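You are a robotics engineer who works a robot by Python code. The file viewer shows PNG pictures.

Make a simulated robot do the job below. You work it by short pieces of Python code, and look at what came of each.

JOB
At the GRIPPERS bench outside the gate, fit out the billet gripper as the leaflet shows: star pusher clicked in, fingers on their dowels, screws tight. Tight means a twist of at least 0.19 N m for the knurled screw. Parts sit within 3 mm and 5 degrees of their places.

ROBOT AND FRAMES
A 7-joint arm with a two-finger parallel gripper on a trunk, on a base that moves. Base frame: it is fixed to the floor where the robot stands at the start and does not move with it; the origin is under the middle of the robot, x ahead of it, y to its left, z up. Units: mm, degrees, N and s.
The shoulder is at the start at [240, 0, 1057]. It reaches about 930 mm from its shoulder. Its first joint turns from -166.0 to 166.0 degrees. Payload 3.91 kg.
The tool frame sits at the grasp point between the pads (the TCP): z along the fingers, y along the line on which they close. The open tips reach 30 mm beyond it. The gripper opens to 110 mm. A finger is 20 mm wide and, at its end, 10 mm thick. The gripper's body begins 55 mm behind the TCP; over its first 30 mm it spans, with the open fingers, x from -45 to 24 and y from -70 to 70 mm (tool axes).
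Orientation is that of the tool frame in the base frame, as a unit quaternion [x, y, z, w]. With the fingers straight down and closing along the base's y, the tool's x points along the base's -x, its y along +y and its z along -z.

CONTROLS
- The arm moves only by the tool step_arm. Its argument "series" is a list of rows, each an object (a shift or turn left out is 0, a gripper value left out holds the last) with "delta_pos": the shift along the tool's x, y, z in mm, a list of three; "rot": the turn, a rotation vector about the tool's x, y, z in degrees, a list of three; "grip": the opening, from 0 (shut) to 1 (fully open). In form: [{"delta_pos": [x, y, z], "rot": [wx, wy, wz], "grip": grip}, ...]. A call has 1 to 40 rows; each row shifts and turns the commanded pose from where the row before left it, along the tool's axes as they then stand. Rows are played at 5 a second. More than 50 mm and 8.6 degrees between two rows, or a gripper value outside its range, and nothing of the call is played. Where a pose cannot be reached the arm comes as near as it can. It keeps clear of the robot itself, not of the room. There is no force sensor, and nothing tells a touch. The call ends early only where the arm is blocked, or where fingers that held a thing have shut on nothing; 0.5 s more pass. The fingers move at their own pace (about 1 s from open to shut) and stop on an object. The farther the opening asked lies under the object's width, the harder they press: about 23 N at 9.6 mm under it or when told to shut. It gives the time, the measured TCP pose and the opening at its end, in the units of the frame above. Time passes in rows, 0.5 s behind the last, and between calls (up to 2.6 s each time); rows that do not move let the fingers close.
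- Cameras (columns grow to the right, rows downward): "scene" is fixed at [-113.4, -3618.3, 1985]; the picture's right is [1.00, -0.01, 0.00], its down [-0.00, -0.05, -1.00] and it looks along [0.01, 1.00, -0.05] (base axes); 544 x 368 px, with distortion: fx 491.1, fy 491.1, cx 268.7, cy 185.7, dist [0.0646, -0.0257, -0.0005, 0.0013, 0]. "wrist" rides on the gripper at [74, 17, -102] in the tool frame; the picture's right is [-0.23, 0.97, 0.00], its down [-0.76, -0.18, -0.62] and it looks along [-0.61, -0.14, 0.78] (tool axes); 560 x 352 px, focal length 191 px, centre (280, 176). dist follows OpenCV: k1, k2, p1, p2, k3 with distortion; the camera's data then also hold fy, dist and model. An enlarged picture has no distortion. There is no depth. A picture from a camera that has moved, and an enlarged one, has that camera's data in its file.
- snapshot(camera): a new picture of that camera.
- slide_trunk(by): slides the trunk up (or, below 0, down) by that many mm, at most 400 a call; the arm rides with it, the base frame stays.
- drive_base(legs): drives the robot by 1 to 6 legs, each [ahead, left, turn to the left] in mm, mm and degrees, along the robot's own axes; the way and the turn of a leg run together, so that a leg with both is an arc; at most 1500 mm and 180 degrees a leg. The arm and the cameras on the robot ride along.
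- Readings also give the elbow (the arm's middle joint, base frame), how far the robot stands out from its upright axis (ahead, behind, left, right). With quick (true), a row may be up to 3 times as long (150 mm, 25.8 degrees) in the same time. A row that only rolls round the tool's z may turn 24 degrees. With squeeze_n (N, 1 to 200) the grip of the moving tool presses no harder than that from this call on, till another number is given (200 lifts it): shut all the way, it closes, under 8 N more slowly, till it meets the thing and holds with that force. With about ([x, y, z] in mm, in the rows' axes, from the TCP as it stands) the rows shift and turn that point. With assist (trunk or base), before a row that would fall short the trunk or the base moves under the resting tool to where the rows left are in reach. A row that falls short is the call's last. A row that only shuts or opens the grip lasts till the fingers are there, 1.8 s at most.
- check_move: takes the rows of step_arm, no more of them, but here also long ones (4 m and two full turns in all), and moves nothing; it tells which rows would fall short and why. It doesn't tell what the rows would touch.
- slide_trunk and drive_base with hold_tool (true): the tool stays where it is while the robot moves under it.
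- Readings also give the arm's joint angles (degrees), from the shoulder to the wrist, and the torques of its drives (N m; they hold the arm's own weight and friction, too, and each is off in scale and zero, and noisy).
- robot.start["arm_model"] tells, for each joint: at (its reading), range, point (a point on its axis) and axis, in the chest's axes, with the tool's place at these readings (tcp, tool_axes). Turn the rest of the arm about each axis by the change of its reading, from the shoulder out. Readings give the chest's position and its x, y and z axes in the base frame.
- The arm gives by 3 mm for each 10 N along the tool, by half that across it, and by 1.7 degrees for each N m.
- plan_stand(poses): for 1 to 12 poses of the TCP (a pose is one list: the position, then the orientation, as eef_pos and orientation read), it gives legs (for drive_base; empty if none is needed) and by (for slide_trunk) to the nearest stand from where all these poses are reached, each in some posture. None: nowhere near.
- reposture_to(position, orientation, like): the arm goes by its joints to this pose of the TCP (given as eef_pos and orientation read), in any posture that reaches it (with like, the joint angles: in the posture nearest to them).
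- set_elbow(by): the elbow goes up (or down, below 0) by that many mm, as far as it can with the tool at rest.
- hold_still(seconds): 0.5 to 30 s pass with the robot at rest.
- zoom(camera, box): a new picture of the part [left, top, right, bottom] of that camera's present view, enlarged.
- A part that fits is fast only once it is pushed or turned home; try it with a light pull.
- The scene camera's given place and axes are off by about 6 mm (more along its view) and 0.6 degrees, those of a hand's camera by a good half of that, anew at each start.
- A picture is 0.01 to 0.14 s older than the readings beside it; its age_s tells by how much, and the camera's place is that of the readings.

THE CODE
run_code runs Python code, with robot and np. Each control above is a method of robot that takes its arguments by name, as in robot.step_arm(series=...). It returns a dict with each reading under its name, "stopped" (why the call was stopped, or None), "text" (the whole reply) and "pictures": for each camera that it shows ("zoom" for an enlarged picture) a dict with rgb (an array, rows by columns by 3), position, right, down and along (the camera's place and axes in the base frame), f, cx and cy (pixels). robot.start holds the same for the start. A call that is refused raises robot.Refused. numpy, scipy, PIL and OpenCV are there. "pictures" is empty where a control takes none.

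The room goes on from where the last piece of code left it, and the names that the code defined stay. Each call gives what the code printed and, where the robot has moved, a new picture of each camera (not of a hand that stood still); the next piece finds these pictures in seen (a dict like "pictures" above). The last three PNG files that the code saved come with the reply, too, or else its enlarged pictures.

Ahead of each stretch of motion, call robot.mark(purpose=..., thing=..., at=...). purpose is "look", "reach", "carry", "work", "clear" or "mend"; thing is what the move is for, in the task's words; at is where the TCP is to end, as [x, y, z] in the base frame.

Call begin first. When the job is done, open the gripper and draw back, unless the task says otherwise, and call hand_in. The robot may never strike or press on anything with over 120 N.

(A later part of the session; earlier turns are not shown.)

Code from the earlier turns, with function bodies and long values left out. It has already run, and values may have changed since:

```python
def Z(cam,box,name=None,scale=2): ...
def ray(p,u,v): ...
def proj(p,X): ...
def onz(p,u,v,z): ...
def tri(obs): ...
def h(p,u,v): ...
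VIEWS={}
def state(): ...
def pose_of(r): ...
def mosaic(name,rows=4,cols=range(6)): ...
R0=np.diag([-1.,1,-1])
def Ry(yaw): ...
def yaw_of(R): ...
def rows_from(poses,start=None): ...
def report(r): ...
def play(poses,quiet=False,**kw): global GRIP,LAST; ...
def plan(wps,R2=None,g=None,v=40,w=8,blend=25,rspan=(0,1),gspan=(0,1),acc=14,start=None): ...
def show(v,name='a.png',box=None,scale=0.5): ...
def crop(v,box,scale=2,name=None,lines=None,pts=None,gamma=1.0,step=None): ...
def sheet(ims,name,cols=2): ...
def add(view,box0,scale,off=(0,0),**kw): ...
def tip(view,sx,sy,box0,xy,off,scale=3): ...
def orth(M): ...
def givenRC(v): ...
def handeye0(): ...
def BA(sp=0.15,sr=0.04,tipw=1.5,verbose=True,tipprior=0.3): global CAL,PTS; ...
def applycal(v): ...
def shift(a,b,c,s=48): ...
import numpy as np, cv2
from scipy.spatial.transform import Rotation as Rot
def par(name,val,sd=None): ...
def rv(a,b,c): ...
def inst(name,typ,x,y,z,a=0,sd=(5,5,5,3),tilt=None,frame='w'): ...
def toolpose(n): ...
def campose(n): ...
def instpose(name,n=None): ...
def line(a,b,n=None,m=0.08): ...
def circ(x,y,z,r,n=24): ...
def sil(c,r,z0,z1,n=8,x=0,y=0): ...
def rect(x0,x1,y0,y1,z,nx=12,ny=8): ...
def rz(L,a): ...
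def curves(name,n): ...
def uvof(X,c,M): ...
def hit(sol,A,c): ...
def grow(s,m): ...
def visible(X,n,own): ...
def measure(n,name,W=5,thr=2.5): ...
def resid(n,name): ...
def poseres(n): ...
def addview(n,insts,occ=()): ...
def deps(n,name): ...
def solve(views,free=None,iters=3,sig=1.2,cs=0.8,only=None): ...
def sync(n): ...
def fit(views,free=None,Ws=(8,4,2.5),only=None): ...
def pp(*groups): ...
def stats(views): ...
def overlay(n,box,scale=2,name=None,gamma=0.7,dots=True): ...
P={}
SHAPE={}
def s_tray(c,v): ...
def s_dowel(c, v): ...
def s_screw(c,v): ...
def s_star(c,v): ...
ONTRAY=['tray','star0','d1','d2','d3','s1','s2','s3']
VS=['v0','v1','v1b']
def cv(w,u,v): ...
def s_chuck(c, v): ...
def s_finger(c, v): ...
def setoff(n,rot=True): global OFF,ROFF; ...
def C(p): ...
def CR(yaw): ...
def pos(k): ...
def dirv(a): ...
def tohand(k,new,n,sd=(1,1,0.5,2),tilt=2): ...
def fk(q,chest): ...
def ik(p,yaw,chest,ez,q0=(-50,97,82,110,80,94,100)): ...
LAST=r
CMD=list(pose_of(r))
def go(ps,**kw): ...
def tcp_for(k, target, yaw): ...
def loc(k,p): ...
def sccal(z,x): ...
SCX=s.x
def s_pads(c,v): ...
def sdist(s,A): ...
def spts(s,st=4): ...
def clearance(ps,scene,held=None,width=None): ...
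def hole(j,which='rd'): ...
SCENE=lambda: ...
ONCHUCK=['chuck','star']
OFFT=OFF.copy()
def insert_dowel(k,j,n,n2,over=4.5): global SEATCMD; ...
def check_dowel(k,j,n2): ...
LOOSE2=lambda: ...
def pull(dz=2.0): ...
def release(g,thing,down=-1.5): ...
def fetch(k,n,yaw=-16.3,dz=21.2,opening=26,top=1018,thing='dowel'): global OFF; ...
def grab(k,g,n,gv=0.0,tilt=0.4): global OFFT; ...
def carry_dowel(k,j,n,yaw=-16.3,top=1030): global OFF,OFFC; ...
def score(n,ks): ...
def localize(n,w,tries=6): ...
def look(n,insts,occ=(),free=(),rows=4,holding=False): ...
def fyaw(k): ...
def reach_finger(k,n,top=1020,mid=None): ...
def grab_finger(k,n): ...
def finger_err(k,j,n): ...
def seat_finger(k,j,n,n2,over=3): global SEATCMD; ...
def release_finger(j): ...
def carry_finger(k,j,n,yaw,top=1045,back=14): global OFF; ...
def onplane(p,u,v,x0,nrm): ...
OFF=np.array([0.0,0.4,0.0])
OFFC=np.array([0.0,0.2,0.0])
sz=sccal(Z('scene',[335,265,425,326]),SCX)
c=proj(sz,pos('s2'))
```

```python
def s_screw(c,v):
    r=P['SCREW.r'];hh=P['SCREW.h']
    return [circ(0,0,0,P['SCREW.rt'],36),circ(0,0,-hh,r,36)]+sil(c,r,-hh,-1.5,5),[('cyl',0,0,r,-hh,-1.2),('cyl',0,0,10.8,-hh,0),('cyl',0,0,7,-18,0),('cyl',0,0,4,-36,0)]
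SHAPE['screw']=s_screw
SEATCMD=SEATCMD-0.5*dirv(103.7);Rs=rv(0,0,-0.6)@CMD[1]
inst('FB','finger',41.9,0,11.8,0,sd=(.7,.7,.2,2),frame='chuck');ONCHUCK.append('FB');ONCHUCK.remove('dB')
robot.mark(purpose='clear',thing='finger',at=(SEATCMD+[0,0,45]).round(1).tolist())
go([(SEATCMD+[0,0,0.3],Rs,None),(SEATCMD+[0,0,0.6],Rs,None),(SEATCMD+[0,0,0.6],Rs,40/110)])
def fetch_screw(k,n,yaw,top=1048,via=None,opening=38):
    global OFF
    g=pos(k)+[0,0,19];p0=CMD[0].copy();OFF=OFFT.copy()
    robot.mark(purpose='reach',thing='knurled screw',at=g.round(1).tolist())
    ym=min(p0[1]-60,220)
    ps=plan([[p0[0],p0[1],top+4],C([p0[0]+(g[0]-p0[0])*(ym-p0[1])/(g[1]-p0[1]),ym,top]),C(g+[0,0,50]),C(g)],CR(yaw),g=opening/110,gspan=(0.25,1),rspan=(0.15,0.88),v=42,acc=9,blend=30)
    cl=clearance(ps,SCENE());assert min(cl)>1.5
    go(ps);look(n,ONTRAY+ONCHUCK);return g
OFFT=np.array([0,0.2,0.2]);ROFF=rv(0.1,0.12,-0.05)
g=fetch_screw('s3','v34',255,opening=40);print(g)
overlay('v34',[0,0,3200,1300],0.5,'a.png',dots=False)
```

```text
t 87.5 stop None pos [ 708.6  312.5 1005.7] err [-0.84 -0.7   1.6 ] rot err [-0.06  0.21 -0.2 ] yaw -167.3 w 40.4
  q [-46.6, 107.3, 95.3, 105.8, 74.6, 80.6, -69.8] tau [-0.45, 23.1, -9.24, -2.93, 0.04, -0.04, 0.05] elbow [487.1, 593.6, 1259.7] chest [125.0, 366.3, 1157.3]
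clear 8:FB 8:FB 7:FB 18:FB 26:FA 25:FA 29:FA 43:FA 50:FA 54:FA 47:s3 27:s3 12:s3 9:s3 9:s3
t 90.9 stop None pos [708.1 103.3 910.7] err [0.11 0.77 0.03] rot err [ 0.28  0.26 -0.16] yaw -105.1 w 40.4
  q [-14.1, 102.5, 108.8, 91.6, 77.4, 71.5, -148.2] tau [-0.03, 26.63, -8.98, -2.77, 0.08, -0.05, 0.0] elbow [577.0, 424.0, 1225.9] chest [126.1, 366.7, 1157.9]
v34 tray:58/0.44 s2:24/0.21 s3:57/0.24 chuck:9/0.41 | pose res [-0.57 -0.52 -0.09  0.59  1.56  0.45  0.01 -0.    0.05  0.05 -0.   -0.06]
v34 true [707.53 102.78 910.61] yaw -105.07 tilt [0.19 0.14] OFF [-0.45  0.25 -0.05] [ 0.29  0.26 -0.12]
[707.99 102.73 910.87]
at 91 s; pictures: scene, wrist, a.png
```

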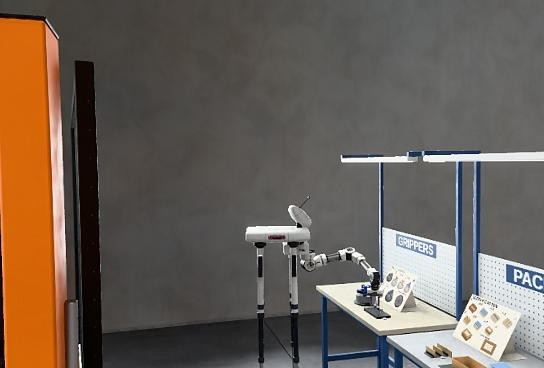

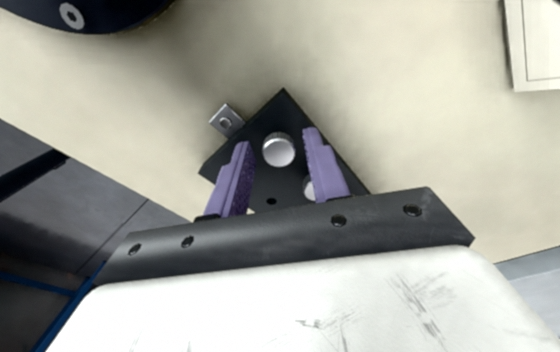

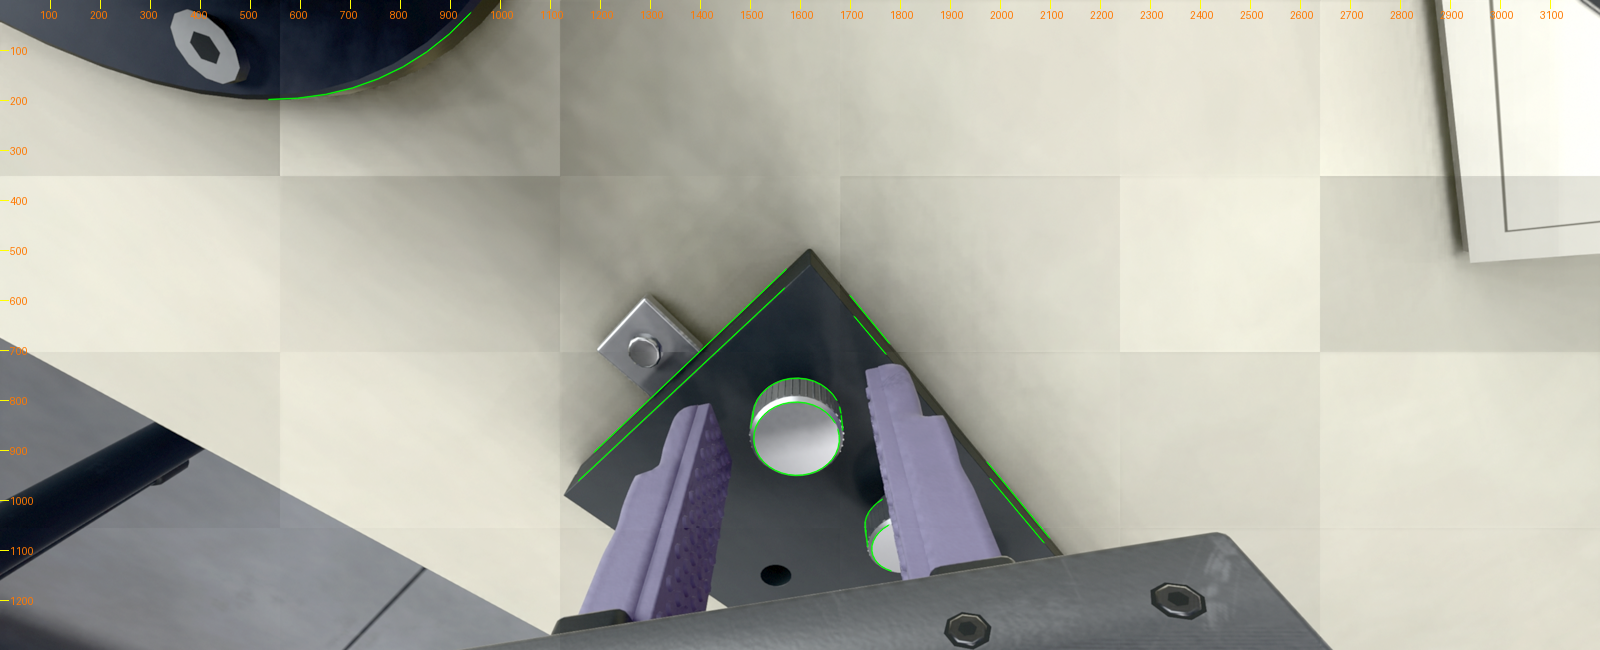

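```python
def grab_screw(k,g,n,sq=16):
    global OFFT
    Rs=CMD[1];OFFT=OFF.copy()
    go([(C(g),Rs,30/110),(C(g),Rs,0.0)],squeeze_n=sq)
    ONTRAY.remove(k)
    look(n,ONTRAY,occ=[k],holding=True)
    tohand(k,k+'H',n,sd=(0.5,1,0.2,None),tilt=0.3);par(k+'H.y',0,0.2)
    VIEWS[n]['occ']=[];VIEWS[n]['inst'].append(k+'H');fit([n],free=[k+'H'],only=[k+'H'],Ws=(6,3,2));pp(k+'H');stats([n])
def carry_screw(k,j,n,yaw,top=1025,via=()):
    global OFF,OFFC
    OFF=OFFC.copy()
    hv=tcp_for(k,hole(j,'rs')+[0,0,12+4.5+36],yaw);p0=CMD[0].copy();ym=min(hv[1]-50,190)
    w=[C(x) for x in via] or [C([p0[0]+(hv[0]-p0[0])*(ym-p0[1])/(hv[1]-p0[1]),ym,top])]
    ps=plan([p0+[0,0,55]]+w+[C([hv[0],hv[1],top+8]),C(hv)],CR(yaw),rspan=(0.3,0.85),v=42,acc=8,blend=30)
    cl=clearance(ps,SCENE(),k);assert min(cl[3:-2])>6
    robot.mark(purpose='carry',thing='knurled screw',at=(hv-[0,0,17]).round(1).tolist())
    go(ps);look(n,ONCHUCK+ONTRAY+[k],free=[k,'FB'],holding=True);pp(k,'FB');OFFC=OFF.copy()
    o,R=instpose(k,n);print('tip-hole',o+R@[0,0,-36]-hole(j,'rs'),'finger hole - jaw hole',loc('F'+j,[P['FINGER.ds'],0,0])-hole(j,'rs'))
    overlay(n,[600,0,2600,1300],0.75,'a.png',dots=False);scenecrop(j,'b.png')
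def scenecrop(j,name):
    sz=sccal(Z('scene',[335,255,425,316]),SCX);c=proj(sz,hole(j,'rs'));crop(sz,[c[0]-45,c[1]-60,c[0]+45,c[1]+20],9,name,gamma=0.8);return sz
grab_screw('s3',g,'v35');assert 21<LAST['grip_width']<25.5
OFFC=np.array([-0.2,0.3,0.6]);ROFF=rv(0.2,0.2,-0.1)
carry_screw('s3H','A','v36',270)
```

```text
t 92.0 stop None pos [708.  103.2 910.7] err [-0.44  0.72 -0.22] rot err [ 0.28  0.26 -0.16] yaw -105.1 w 23.3
  q [-14.1, 102.5, 108.8, 91.6, 77.4, 71.5, -148.2] tau [-0.05, 27.22, -8.97, -2.86, 0.01, -0.09, 0.02] elbow [577.0, 424.0, 1225.9] chest [126.1, 366.7, 1157.9]
v35 tray:76/0.40 | pose res [-0.54 -0.39 -0.24  0.62  1.72  0.27 -0.01  0.    0.05  0.03  0.01 -0.07]
v35 true [707.46 102.81 910.46] yaw -105.07 tilt [0.17 0.14] OFF [-0.98  0.33 -0.46] [ 0.27  0.26 -0.12]
s3H x=-0.02(0.00) y=0.58(0.00) z=-18.59(0.00) rx=0.18(0.00) ry=-0.13(0.00)
s3H x=-0.31(0.09) y=0.02(0.05) z=-18.61(0.16) rx=0.20(0.25) ry=0.02(0.23)
v35 tray:76/0.40 s3H:52/0.20 | pose res [-0.54 -0.39 -0.24  0.62  1.72  0.27 -0.01  0.    0.05  0.03  0.01 -0.07]
clear -8:tray -1:tray 16:tray 38:tray 62:tray 42:FA 30:FA 26:FA 13:FA 5:FA
t 94.4 stop None pos [ 661.3  241.4 1003.8] err [-0.63  0.04 -0.73] rot err [-0.04 -0.04 -0.18] yaw -90.1 w 23.0
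  q [-40.8, 108.0, 94.1, 113.0, 75.0, 79.1, -160.0] tau [0.13, 21.61, -9.11, -3.39, 0.07, -0.07, 0.03] elbow [507.1, 565.3, 1266.8] chest [126.1, 366.8, 1158.0]
v36 chuck:61/0.28 star:65/0.44 FC:17/0.39 FA:25/0.95 FB:24/0.31 tray:32/0.09 s3H:53/0.31 | pose res [ 0.06 -0.18  0.4   0.02  1.23  0.48  0.02  0.   -0.01  0.08 -0.02  0.03]
v36 true [ 661.36  241.22 1004.2 ] yaw -90.09 tilt [-0.22 -0.24] OFF [-0.56 -0.14 -0.34] [-0.02 -0.04 -0.19]
s3H x=-0.27(0.09) y=-0.02(0.05) z=-18.66(0.16) rx=0.12(0.25) ry=0.01(0.24)
FB x=41.67(0.06) y=-0.39(0.05) z=11.82(0.19) a=-0.33(0.15)
tip-hole [-0.09 -0.68 15.51] finger hole - jaw hole [ 0.14 -0.47 11.84]
at 94 s; pictures: scene, wrist, a.png, b.png
```

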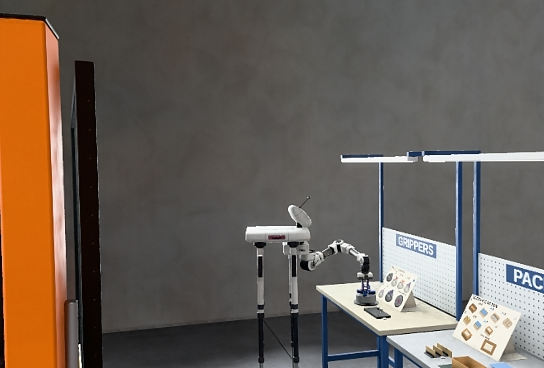

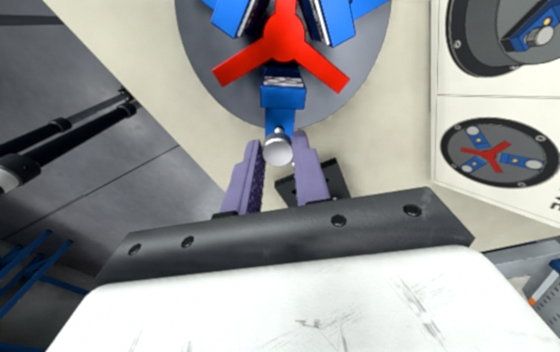

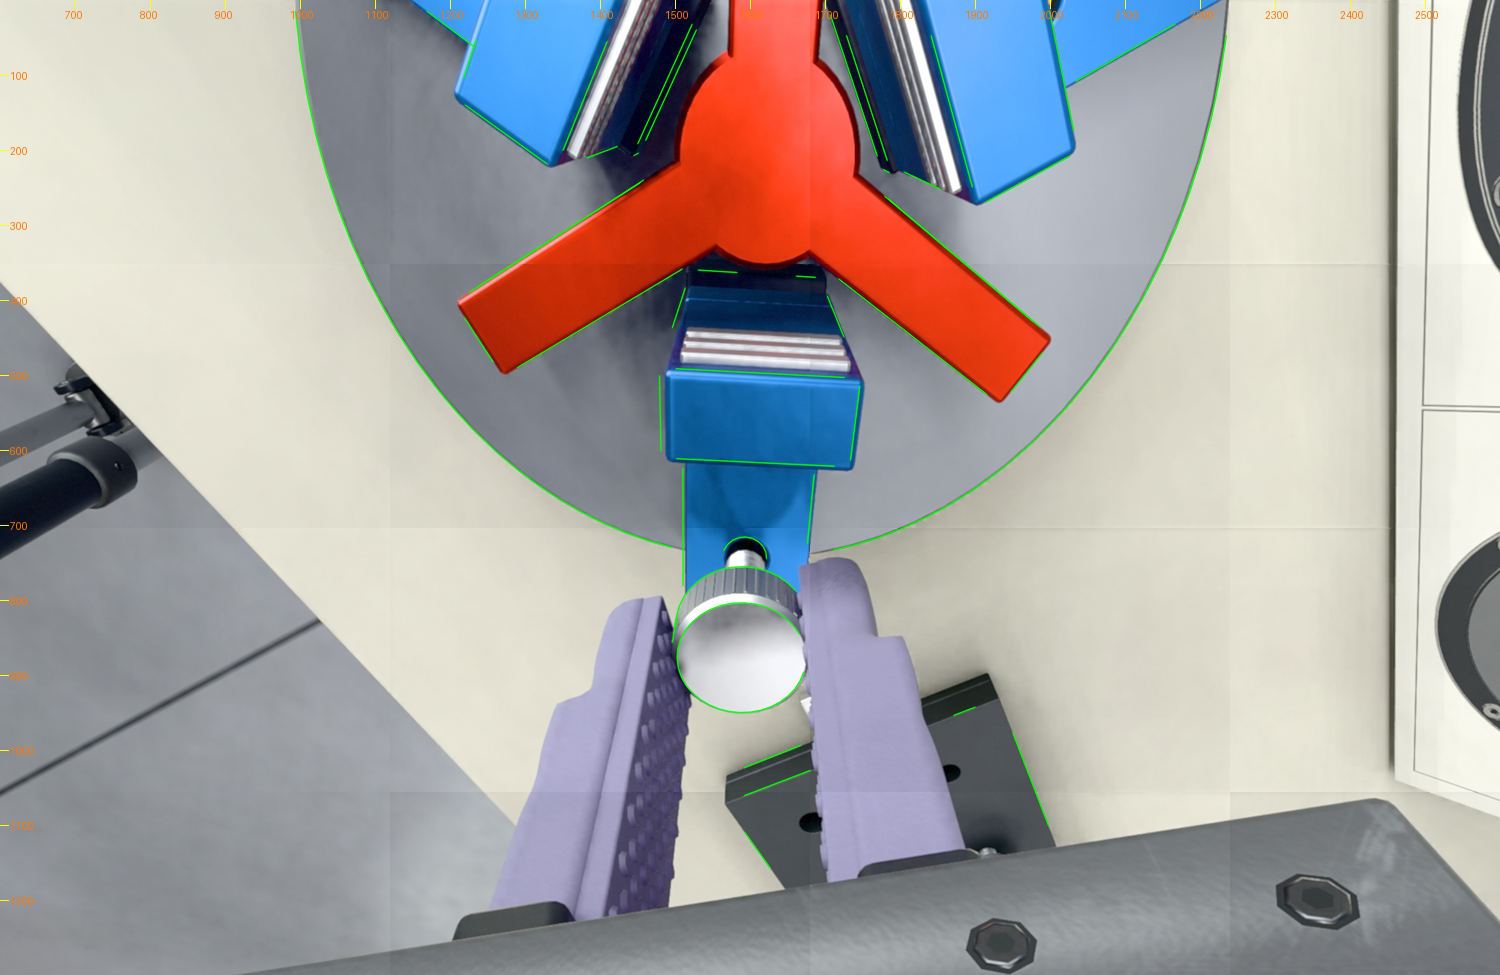

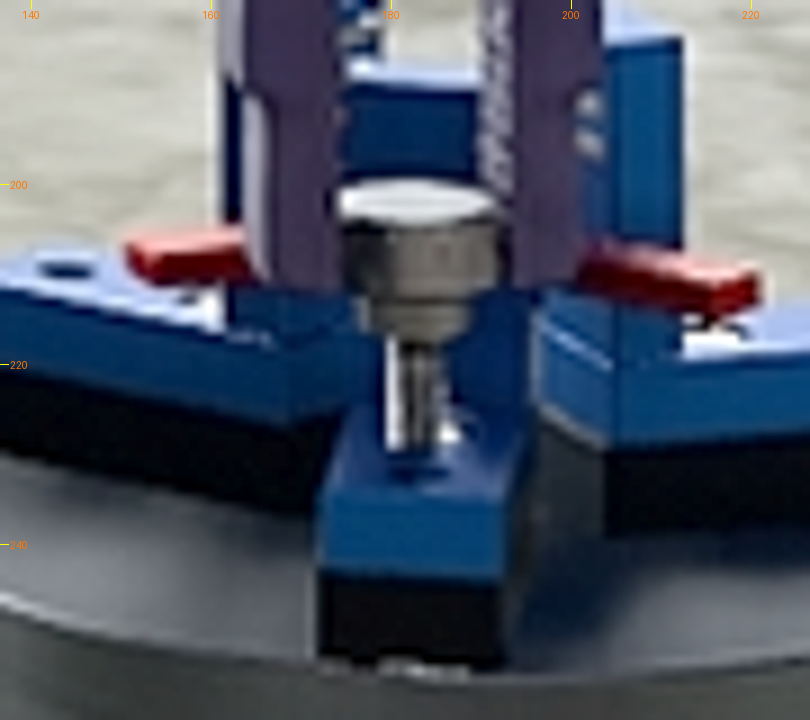

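```python
def screw_state(k,j,n,holding=True):
    k2=k+n;inst(k2,'screw',*[P[k+'.'+a] for a in 'xyz'],sd=(0.5,0.3,1.0,None),tilt=0.3,frame='h')
    look(n,ONCHUCK+ONTRAY+[k2],free=[k2,'F'+j],holding=holding);pp(k2,'F'+j)
    o,R=instpose(k2,n);p,Rt=toolpose(n);o2=p+Rt@R0@np.array([P[k+'.'+a] for a in 'xyz'])
    print('head top - jaw hole',o-hole(j,'rs'),'if no slip',o2-hole(j,'rs'));return k2
def insert_screw(k,j,n,n2,depth=3.0):
    global AXIS
    o,R=instpose(k,n);e=o+R@[0,0,-36]-hole(j,'rs');assert np.hypot(*e[:2])<3 and e[2]>13.5
    AXIS=CMD[0]-e;Rs=CMD[1]   # commanded point with the tip at the jaw's top
    robot.mark(purpose='carry',thing='knurled screw',at=(AXIS+OFF).round(1).tolist())
    go([(AXIS+[0,0,z],Rs,None) for z in(e[2]-1.2,12.7,10.5,7,3.5,0.8,-1.2,-depth)])
    screw_state(k,j,n2);overlay(n2,[1200,400,2000,1100],1.2,'a.png',dots=False);scenecrop(j,'b.png')
insert_screw('s3H','A','v36','v37')
```

```text
t 96.2 stop None pos [662.7 241.9 987.5] err [ 0.68 -0.14  1.48] rot err [-0.04  0.12 -0.18] yaw -90.1 w 22.9
  q [-40.4, 106.9, 95.9, 113.2, 76.6, 77.9, -160.4] tau [-0.62, 21.22, -7.91, -2.6, 0.3, -0.42, 0.01] elbow [511.9, 564.6, 1258.0] chest [125.9, 366.8, 1158.1]
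v37 chuck:55/0.32 star:67/0.48 FC:14/0.63 FA:44/0.36 FB:21/0.26 tray:26/0.06 s3Hv37:51/0.28 | pose res [-1.09 -0.45  0.19  1.09  0.72 -0.02  0.05 -0.08  0.01  0.08  0.14  0.04]
v37 true [661.61 241.45 987.69] yaw -90.07 tilt [-0.19 -0.16] OFF [-0.41 -0.59  1.67] [ 0.01  0.04 -0.17]
s3Hv37 x=-0.35(0.15) y=0.03(0.06) z=-18.93(0.27) rx=-0.15(0.26) ry=0.14(0.24)
FA x=-20.73(0.05) y=-37.18(0.05) z=11.80(0.15) a=240.12(0.13)
head top - jaw hole [-0.04 -0.24 34.73] if no slip [-0.09 -0.31 35.  ]
at 96 s; pictures: scene, wrist, a.png, b.png
```

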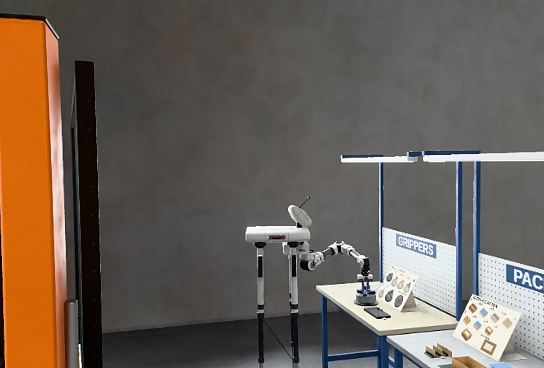

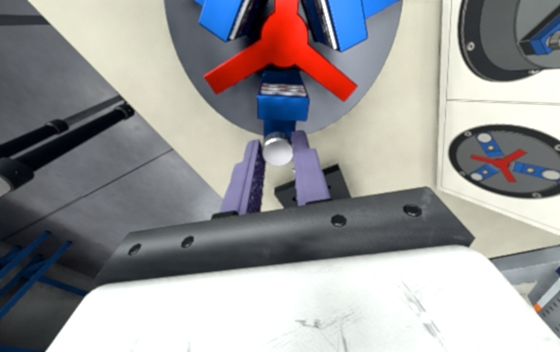

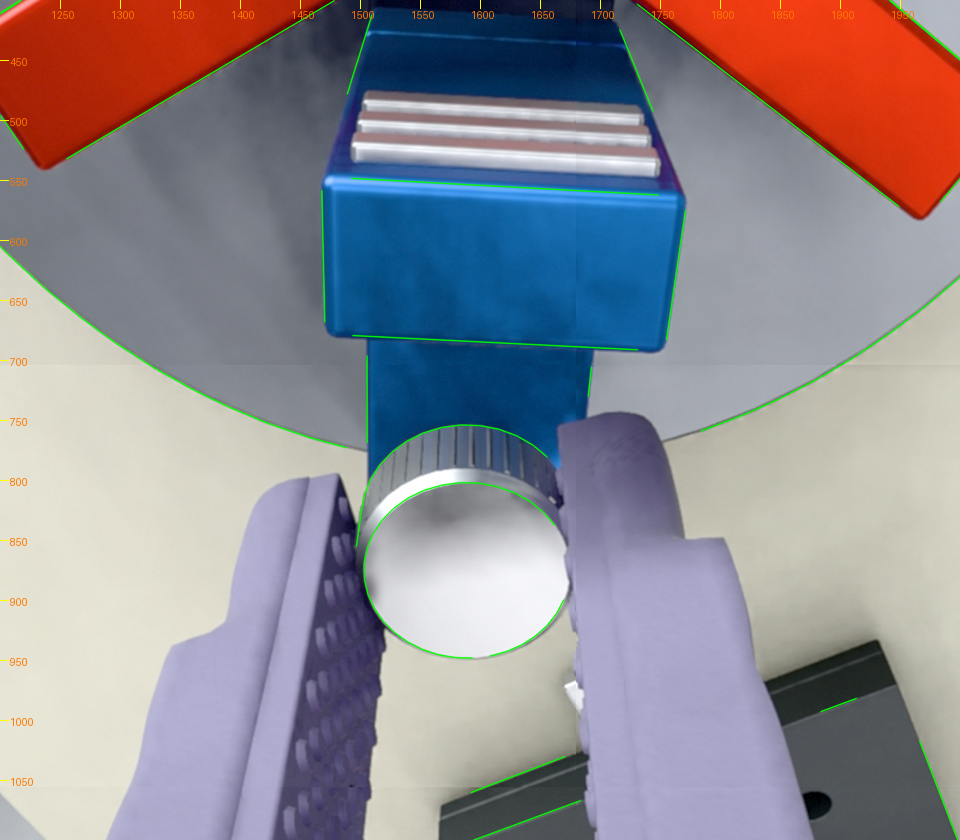

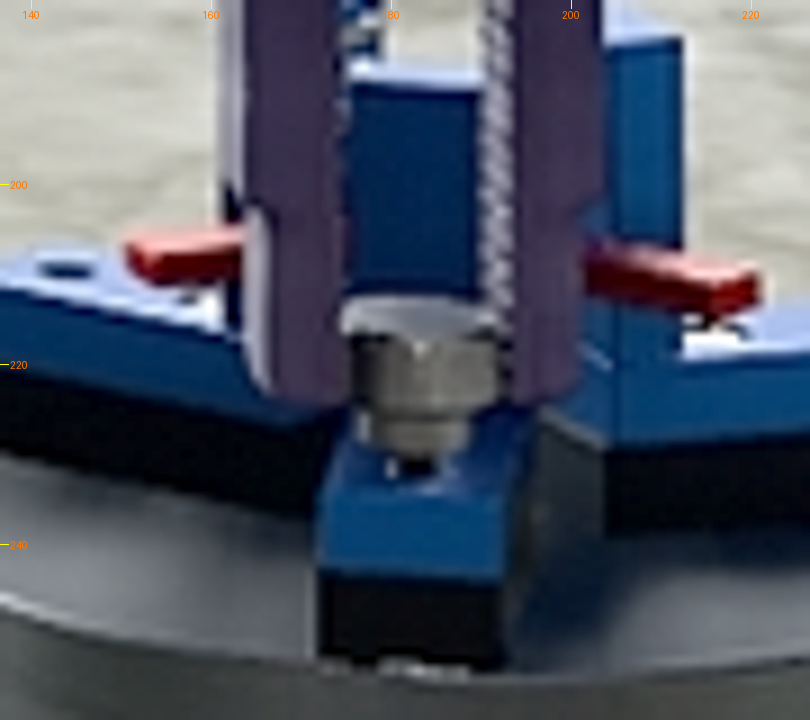

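```python
def roll_rows(ang,p=None,R=None,g=None,step=23.9):
    p=CMD[0].copy() if p is None else p;R=CMD[1] if R is None else R
    n=int(np.ceil(abs(ang)/step))+1;w=np.ones(n);w[0]=w[-1]=0.5
    return [(p,R@rv(0,0,a),g) for a in np.cumsum(w)/w.sum()*ang]
def rows_from(poses,start=None):
    p,R=start if start else CMD; rows=[]
    for (p2,R2,g) in poses:
        row=dict(delta_pos=(R.T@(p2-p)).round(6).tolist(),rot=Rot.from_matrix(R.T@R2).as_rotvec(degrees=True).round(6).tolist())
        if g is not None: row['grip']=float(np.clip(g,0,1))
        rows.append(row);p,R=p2,R2
    return rows
robot.mark(purpose='work',thing='knurled screw',at=(hole('A','rs')+[0,0,48.7]).round(1).tolist())
r=go(roll_rows(165))
screw_state('s3H','A','v38');overlay('v38',[1200,400,2000,1100],1.2,'a.png',dots=False);scenecrop('A','b.png')
```

```text
t 98.2 stop None pos [662.1 242.3 988.4] err [0.08 0.26 2.38] rot err [-0.05  0.25 -0.15] yaw 105.0 w 22.8
  q [-40.9, 97.7, 89.9, 113.0, 82.6, 86.9, 3.2] tau [-0.95, 20.76, -7.59, -1.59, 0.07, 0.39, 0.09] elbow [516.2, 574.6, 1209.2] chest [126.0, 366.6, 1157.9]
v38 chuck:92/0.27 star:19/0.44 FC:1/1.61 FA:33/0.40 FB:55/0.79 s3Hv38:51/0.24 | pose res [-0.41  0.07 -1.01  0.93 -0.41 -0.87 -0.08  0.04 -0.1   0.07 -0.04 -0.02]
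v38 true [661.69 242.37 987.39] yaw 104.86 tilt [-0.33  0.09] OFF [-0.32  0.32  1.37] [-0.13  0.29 -0.24]
s3Hv38 x=-0.50(0.15) y=0.07(0.07) z=-18.73(0.30) rx=-0.13(0.26) ry=-0.08(0.23)
FA x=-20.67(0.07) y=-36.90(0.11) z=11.77(0.19) a=240.56(0.11)
head top - jaw hole [-0.02 -0.21 34.64] if no slip [ 0.01  0.03 34.71]
at 98 s; pictures: scene, wrist, a.png, b.png
```

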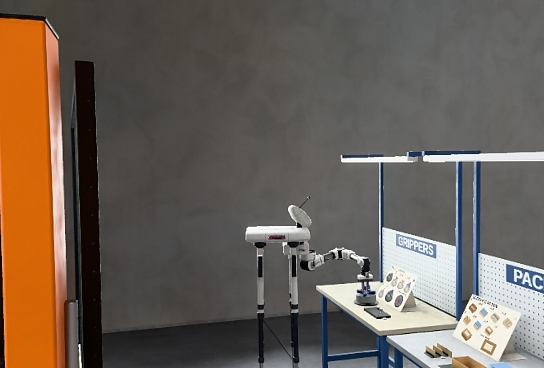

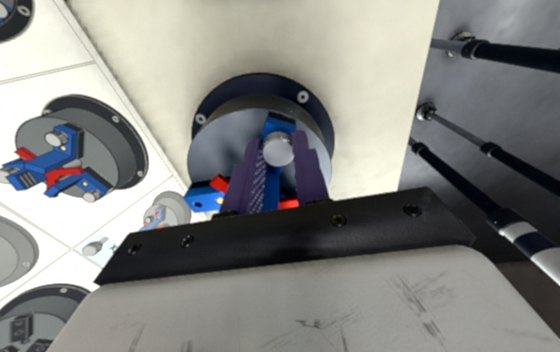

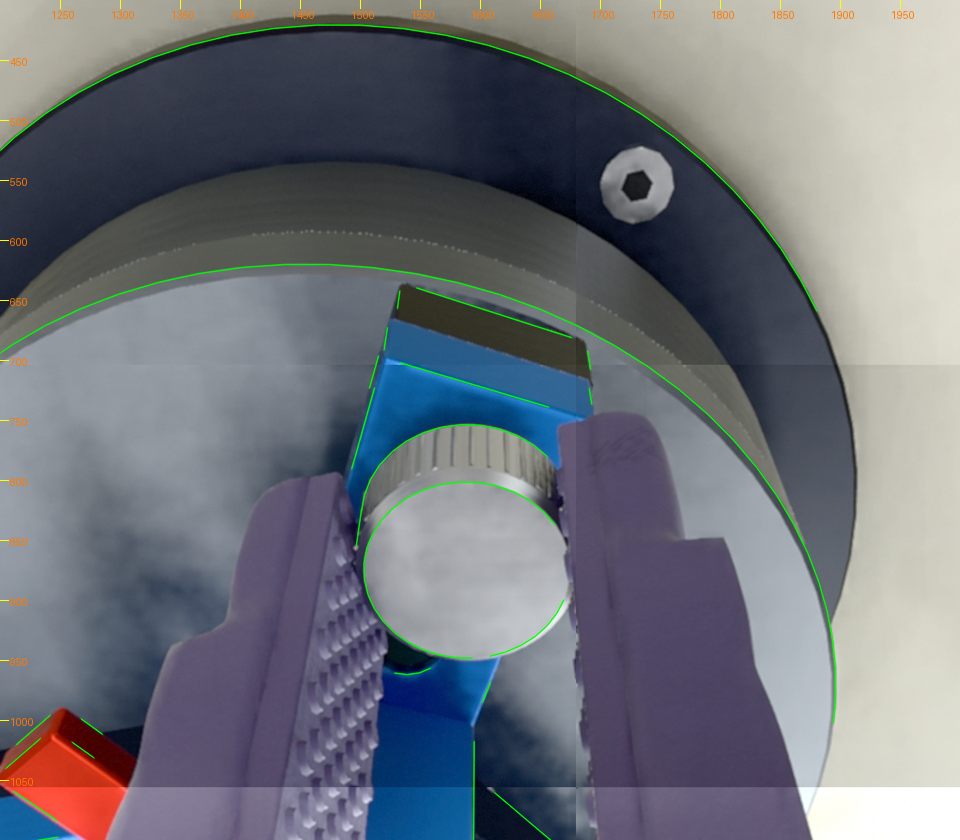

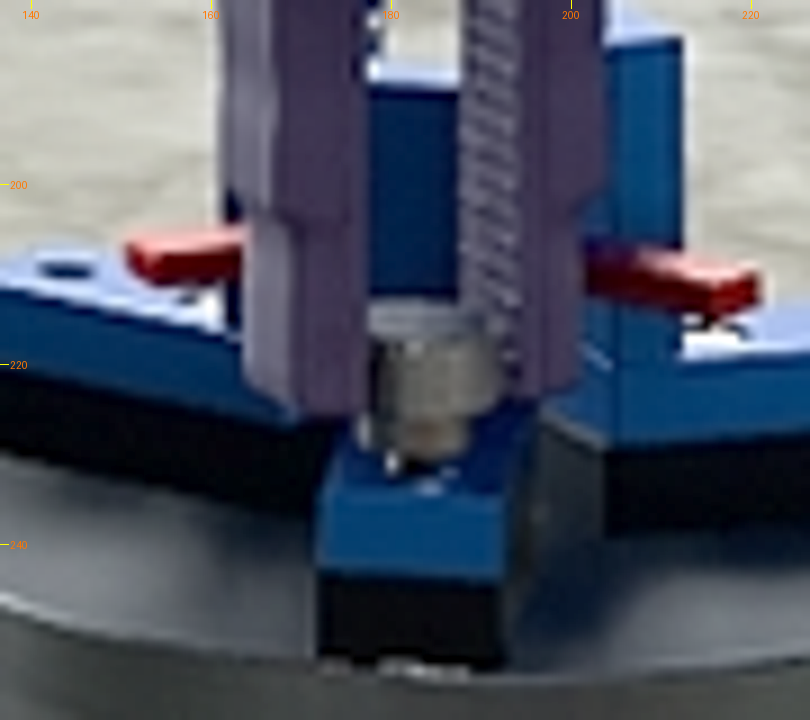

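```python
r=go(roll_rows(158))
screw_state('s3H','A','v39');overlay('v39',[1200,400,2000,1100],1.2,'a.png',dots=False);scenecrop('A','b.png')
```

```text
t 100.2 stop None pos [662.  241.1 986. ] err [-0.02 -0.94 -0.02] rot err [-0.26  0.05  0.18] yaw -52.7 w 22.8
  q [-40.8, 93.1, 86.7, 113.3, 85.9, 91.4, 160.4] tau [-0.07, 22.52, -9.16, -1.32, 0.06, 0.04, -0.08] elbow [521.7, 577.7, 1178.9] chest [125.3, 366.9, 1156.3]
v39 chuck:71/0.40 star:74/0.51 FC:20/1.25 FA:69/0.71 FB:62/0.77 tray:25/0.30 s3Hv39:50/0.24 | pose res [ 0.05  0.34  0.49  0.57  0.53  0.41  0.13  0.02 -0.21 -0.04  0.07  0.04]
v39 true [662.05 241.44 986.49] yaw -52.93 tilt [-0.34 -0.13] OFF [ 0.03 -0.6   0.47] [-0.14  0.07 -0.03]
s3Hv39 x=-0.36(0.14) y=0.02(0.06) z=-18.95(0.26) rx=-0.14(0.26) ry=0.22(0.25)
FA x=-20.53(0.05) y=-37.24(0.06) z=11.77(0.15) a=240.64(0.10)
head top - jaw hole [ 0.15 -0.34 33.52] if no slip [ 0.17 -0.43 33.81]
at 100 s; pictures: scene, wrist, a.png, b.png
```

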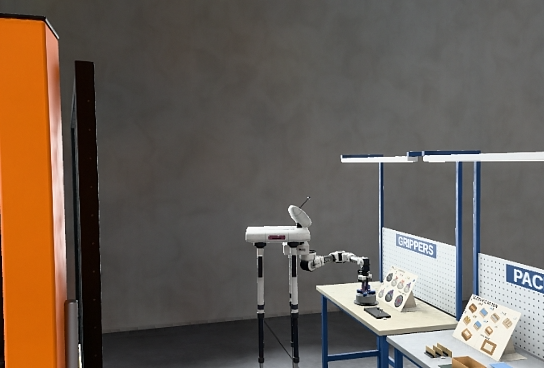

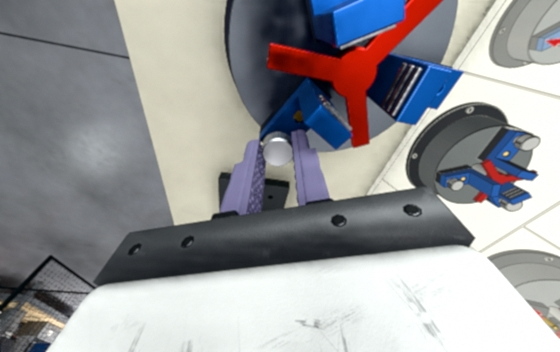

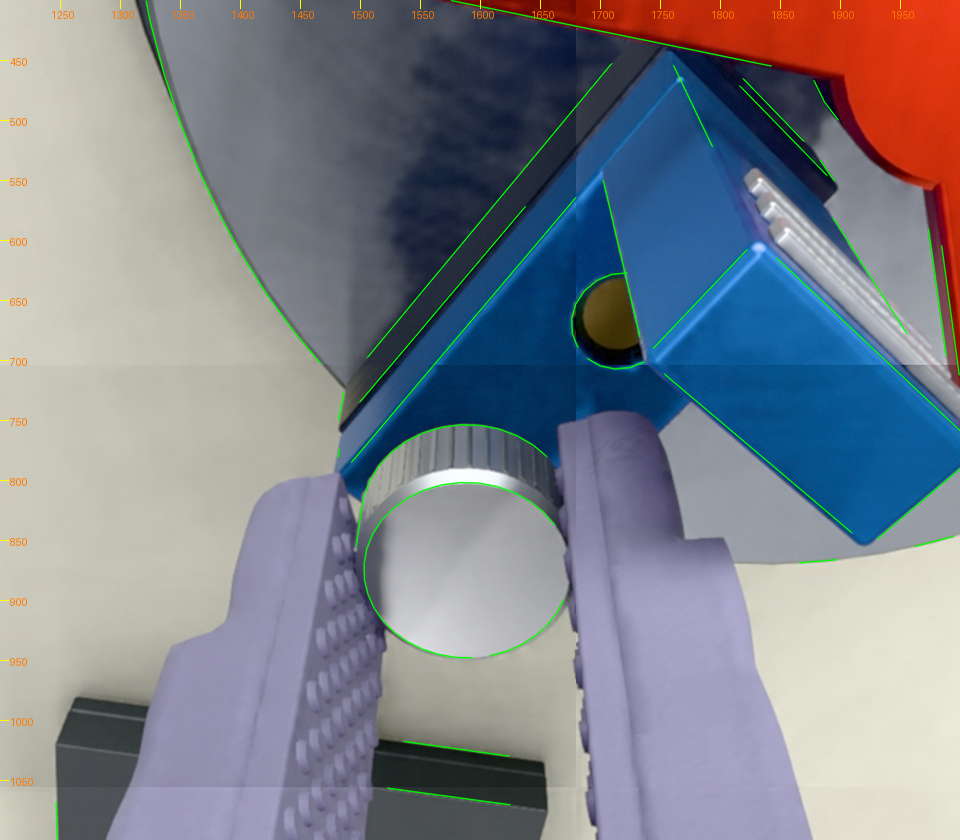

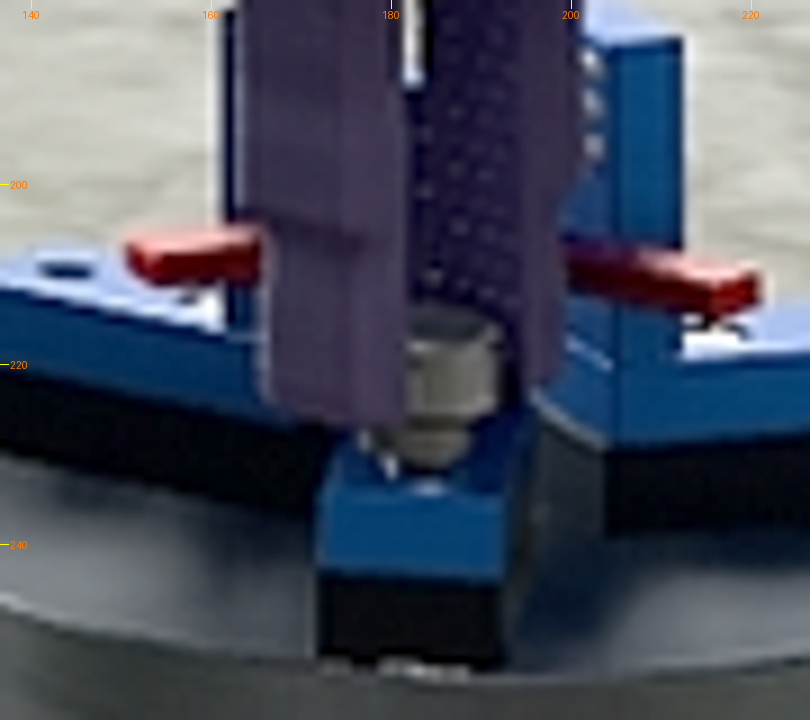

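```python
def stroke(back=322,fwd=322,feed=1.2,shift=(0,0,0)):
    p=CMD[0].copy();R=CMD[1]
    ps=[(p,R,30.5/110)]
    p=p+np.array(shift,float)
    if np.any(shift): ps+=[(p,R@rv(0,0,-8),None)];back-=8
    ps+=roll_rows(-back,p,ps[-1][1]);R=ps[-1][1]
    ps+=[(p,R,0.0),(p-[0,0,feed],R@rv(0,0,8),None)]
    ps+=roll_rows(fwd-8,ps[-1][0],ps[-1][1])
    return go(ps)
r=stroke()
screw_state('s3H','A','v40');overlay('v40',[1200,400,2000,1100],1.2,'a.png',dots=False);scenecrop('A','b.png')
```

```text
t 108.6 stop None pos [662.7 241.7 985.7] err [ 0.68 -0.34  0.88] rot err [-0.21  0.4  -0.33] yaw -53.2 w 23.1
  q [-40.7, 92.2, 86.3, 113.1, 86.4, 92.2, 160.6] tau [-1.55, 22.49, -8.83, -1.16, 0.2, 0.66, 0.06] elbow [520.1, 572.9, 1173.2] chest [125.4, 366.7, 1156.6]
v40 chuck:68/0.54 star:79/0.80 FC:19/1.08 FA:65/0.65 FB:58/0.63 tray:23/0.67 s3Hv40:50/0.17 | pose res [-0.37 -0.49 -0.39  0.1   0.11  0.42  0.12 -0.09  0.13 -0.03  0.13 -0.02]
v40 true [662.33 241.21 985.31] yaw -53.11 tilt [-0.29  0.12] OFF [ 0.31 -0.83  0.49] [-0.09  0.32 -0.21]
s3Hv40 x=-0.75(0.14) y=0.00(0.06) z=-18.87(0.26) rx=-0.08(0.25) ry=0.18(0.24)
FA x=-20.55(0.05) y=-37.19(0.06) z=11.76(0.15) a=240.55(0.09)
head top - jaw hole [ 0.1  -0.25 32.42] if no slip [ 0.37 -0.64 32.63]
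at 109 s; pictures: scene, wrist, a.png, b.png
```

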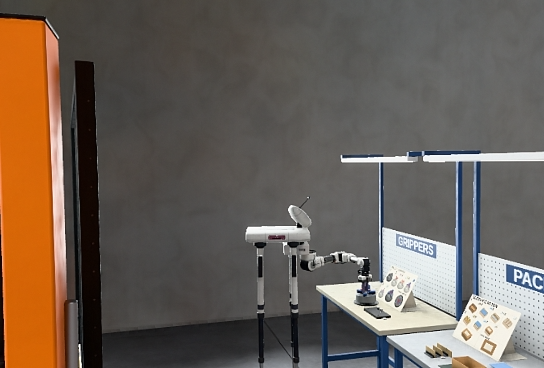

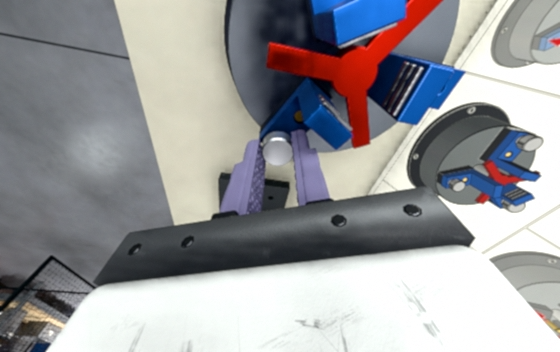

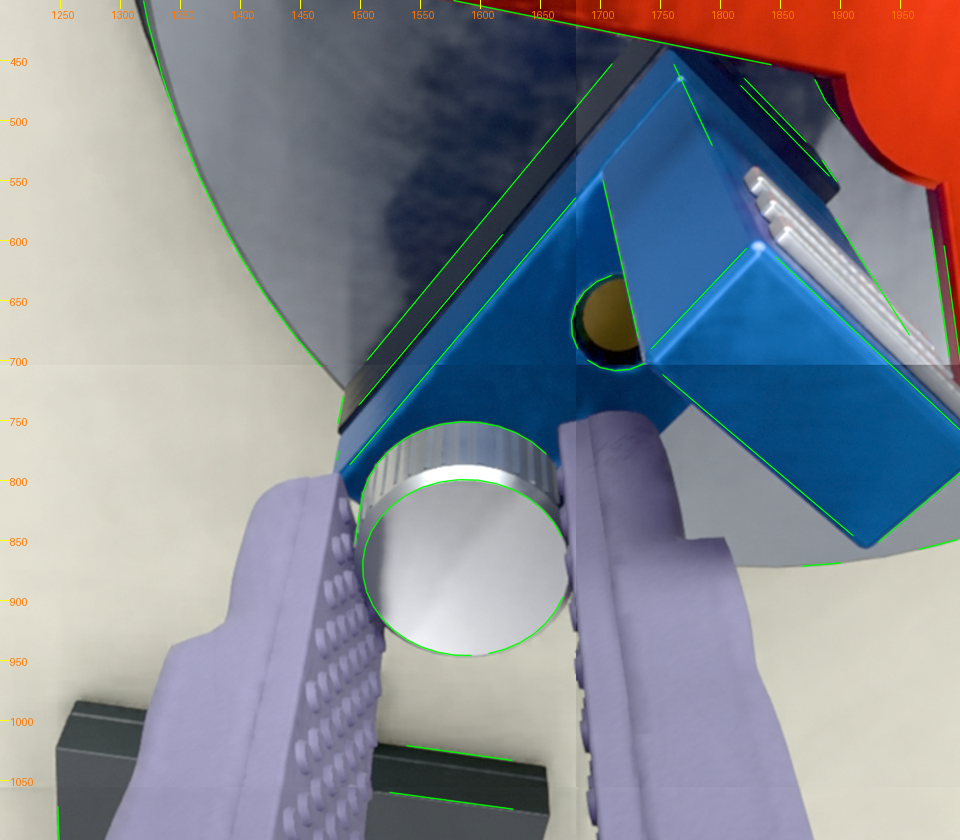

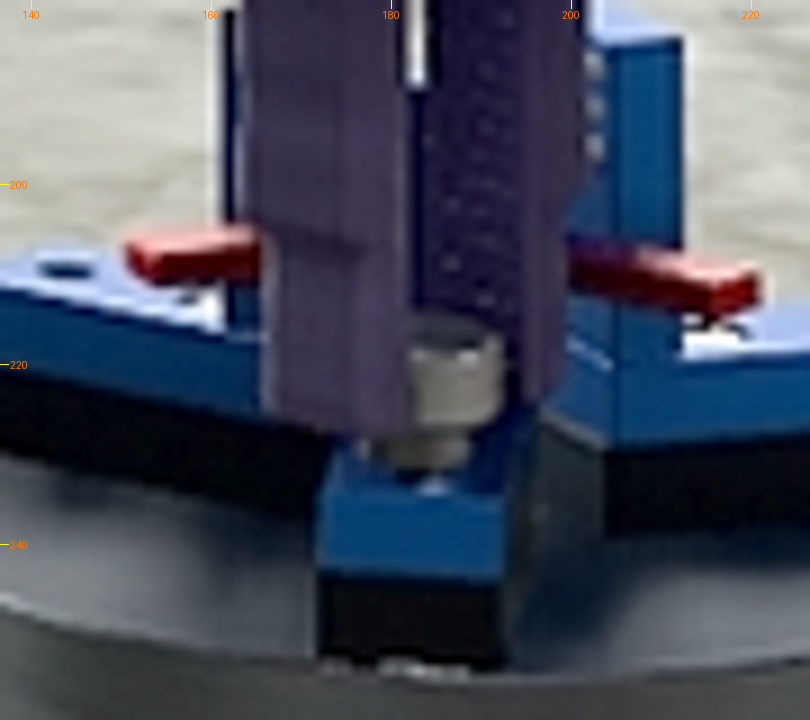

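```python
r=stroke(feed=1.1)
screw_state('s3H','A','v41');overlay('v41',[1200,400,2000,1100],1.2,'a.png',dots=False);scenecrop('A','b.png')
```

```text
t 117.1 stop None pos [662.1 242.4 984.3] err [0.08 0.36 0.58] rot err [-0.21  0.15 -0.23] yaw -53.1 w 22.9
  q [-40.9, 92.5, 86.8, 113.4, 86.4, 91.5, 160.6] tau [-1.59, 22.41, -9.02, -1.27, 0.27, 0.47, 0.09] elbow [519.2, 579.5, 1177.2] chest [125.3, 366.8, 1157.4]
v41 chuck:63/0.58 star:65/0.65 FC:21/1.06 FA:66/0.80 FB:61/0.65 tray:23/0.24 s3Hv41:51/0.20 | pose res [-0.37 -0.44 -0.2   0.81  0.63  0.79  0.02 -0.    0.01  0.02  0.05 -0.02]
v41 true [661.73 241.96 984.1 ] yaw -53.12 tilt [-0.39 -0.05] OFF [-0.29 -0.09  0.38] [-0.19  0.14 -0.22]
s3Hv41 x=0.17(0.14) y=0.04(0.06) z=-18.76(0.26) rx=-0.07(0.26) ry=0.23(0.24)
FA x=-20.60(0.06) y=-37.16(0.06) z=11.76(0.15) a=240.37(0.11)
head top - jaw hole [ 0.14 -0.26 31.31] if no slip [-0.17  0.07 31.41]
at 117 s; pictures: scene, wrist, a.png, b.png
```

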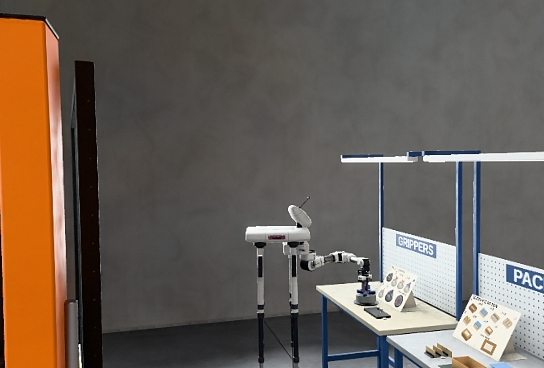

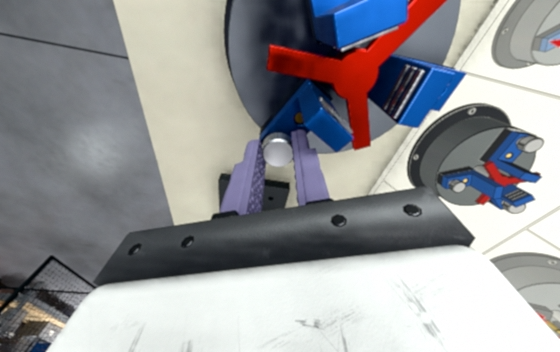

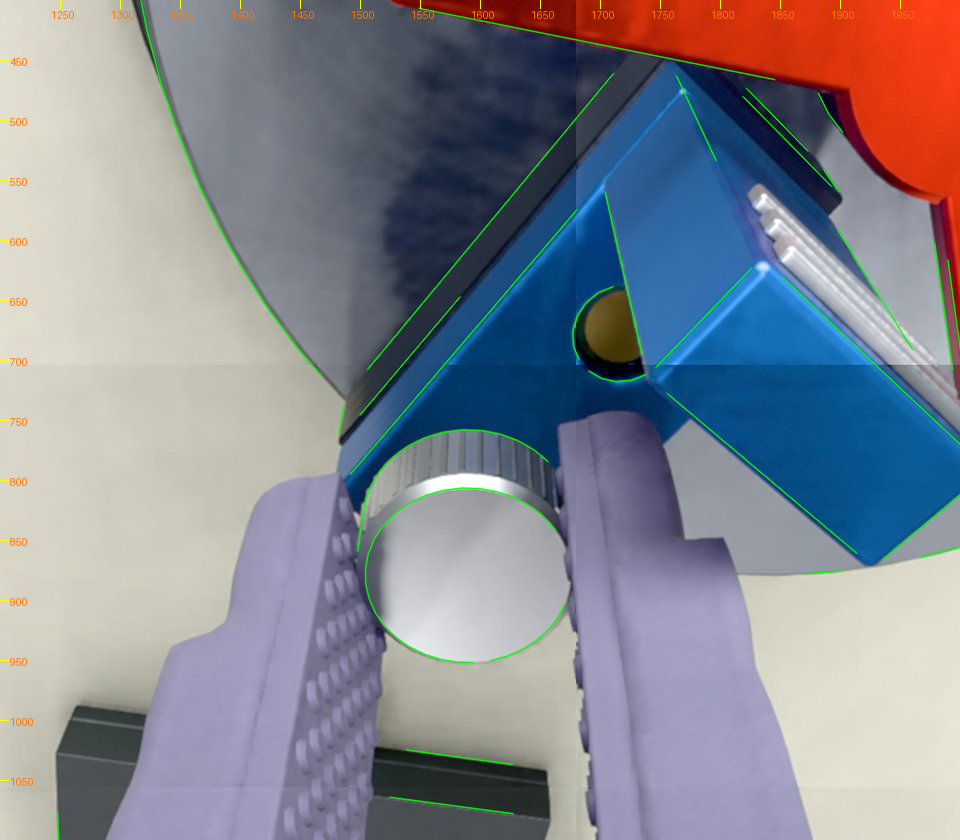

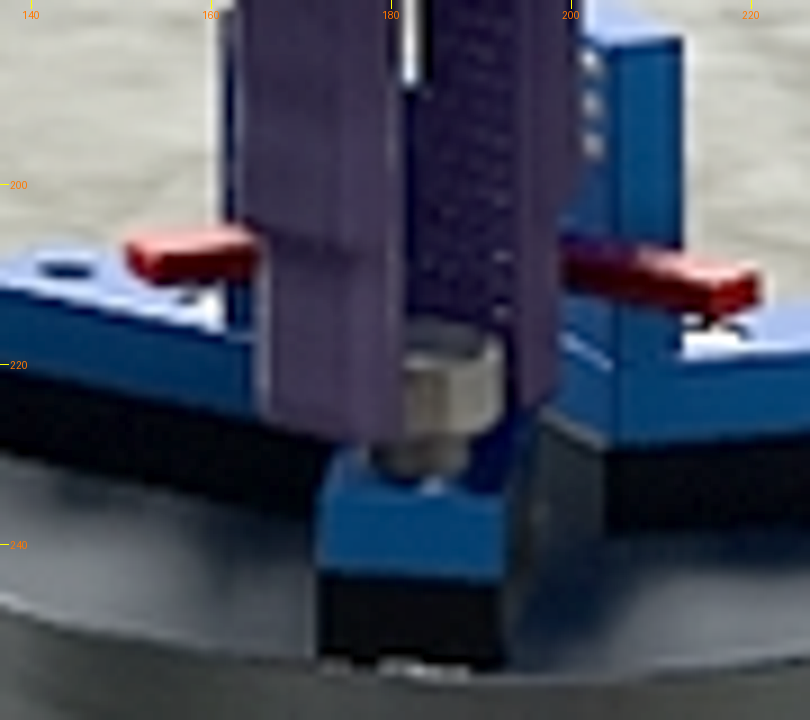

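```python
r=stroke(fwd=202,feed=1.1);done=202
while done<320 and abs(r['joint torques'][6])<0.2 and not r['stopped']:
    r=go(roll_rows(60));done+=60
print('turned',done)
screw_state('s3H','A','v42');overlay('v42',[1200,400,2000,1100],1.2,'a.png',dots=False);scenecrop('A','b.png')
```

```text
t 124.3 stop None pos [660.8 240.7 983. ] err [-1.22 -1.34  0.38] rot err [ 0.1   0.14 -0.2 ] yaw 66.9 w 22.9
  q [-40.6, 95.8, 89.2, 113.1, 84.3, 88.5, 40.7] tau [-0.59, 22.51, -9.8, -2.65, 0.66, -0.19, 0.13] elbow [520.6, 572.7, 1194.0] chest [125.0, 367.0, 1157.1]
t 125.5 stop None pos [660.5 241.2 982.7] err [-1.52 -0.84  0.08] rot err [-0.02  0.07 -0.33] yaw 6.8 w 22.9
  q [-40.8, 93.9, 87.9, 113.3, 85.6, 90.2, 100.7] tau [-1.92, 23.64, -9.32, -2.35, 0.87, 0.22, 0.01] elbow [518.2, 574.7, 1182.9] chest [125.0, 366.8, 1156.9]
t 126.6 stop None pos [661.7 241.4 982.9] err [-0.32 -0.64  0.28] rot err [-0.06  0.46 -0.08] yaw -53.0 w 22.9
  q [-40.8, 92.8, 87.2, 113.1, 86.1, 91.3, 160.7] tau [0.03, 23.18, -9.7, -2.6, 0.51, -0.14, -0.03] elbow [517.6, 580.4, 1175.1] chest [125.1, 367.0, 1156.9]
turned 322
v42 chuck:69/0.43 star:68/0.65 FC:18/0.95 FA:65/0.56 FB:59/0.62 tray:22/0.47 s3Hv42:50/0.16 | pose res [ 0.12  0.53 -0.02 -0.04  1.   -0.    0.01 -0.03 -0.03  0.03  0.06  0.13]
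v42 true [661.82 241.93 982.88] yaw -53.01 tilt [-0.25  0.22] OFF [-0.19 -0.11  0.26] [-0.05  0.42 -0.11]
s3Hv42 x=0.13(0.14) y=0.01(0.06) z=-18.57(0.26) rx=-0.06(0.26) ry=0.16(0.24)
FA x=-20.51(0.05) y=-37.21(0.06) z=11.73(0.14) a=240.53(0.09)
head top - jaw hole [ 0.1  -0.22 30.29] if no slip [-0.17  0.08 30.2 ]
at 127 s; pictures: scene, wrist, a.png, b.png
```

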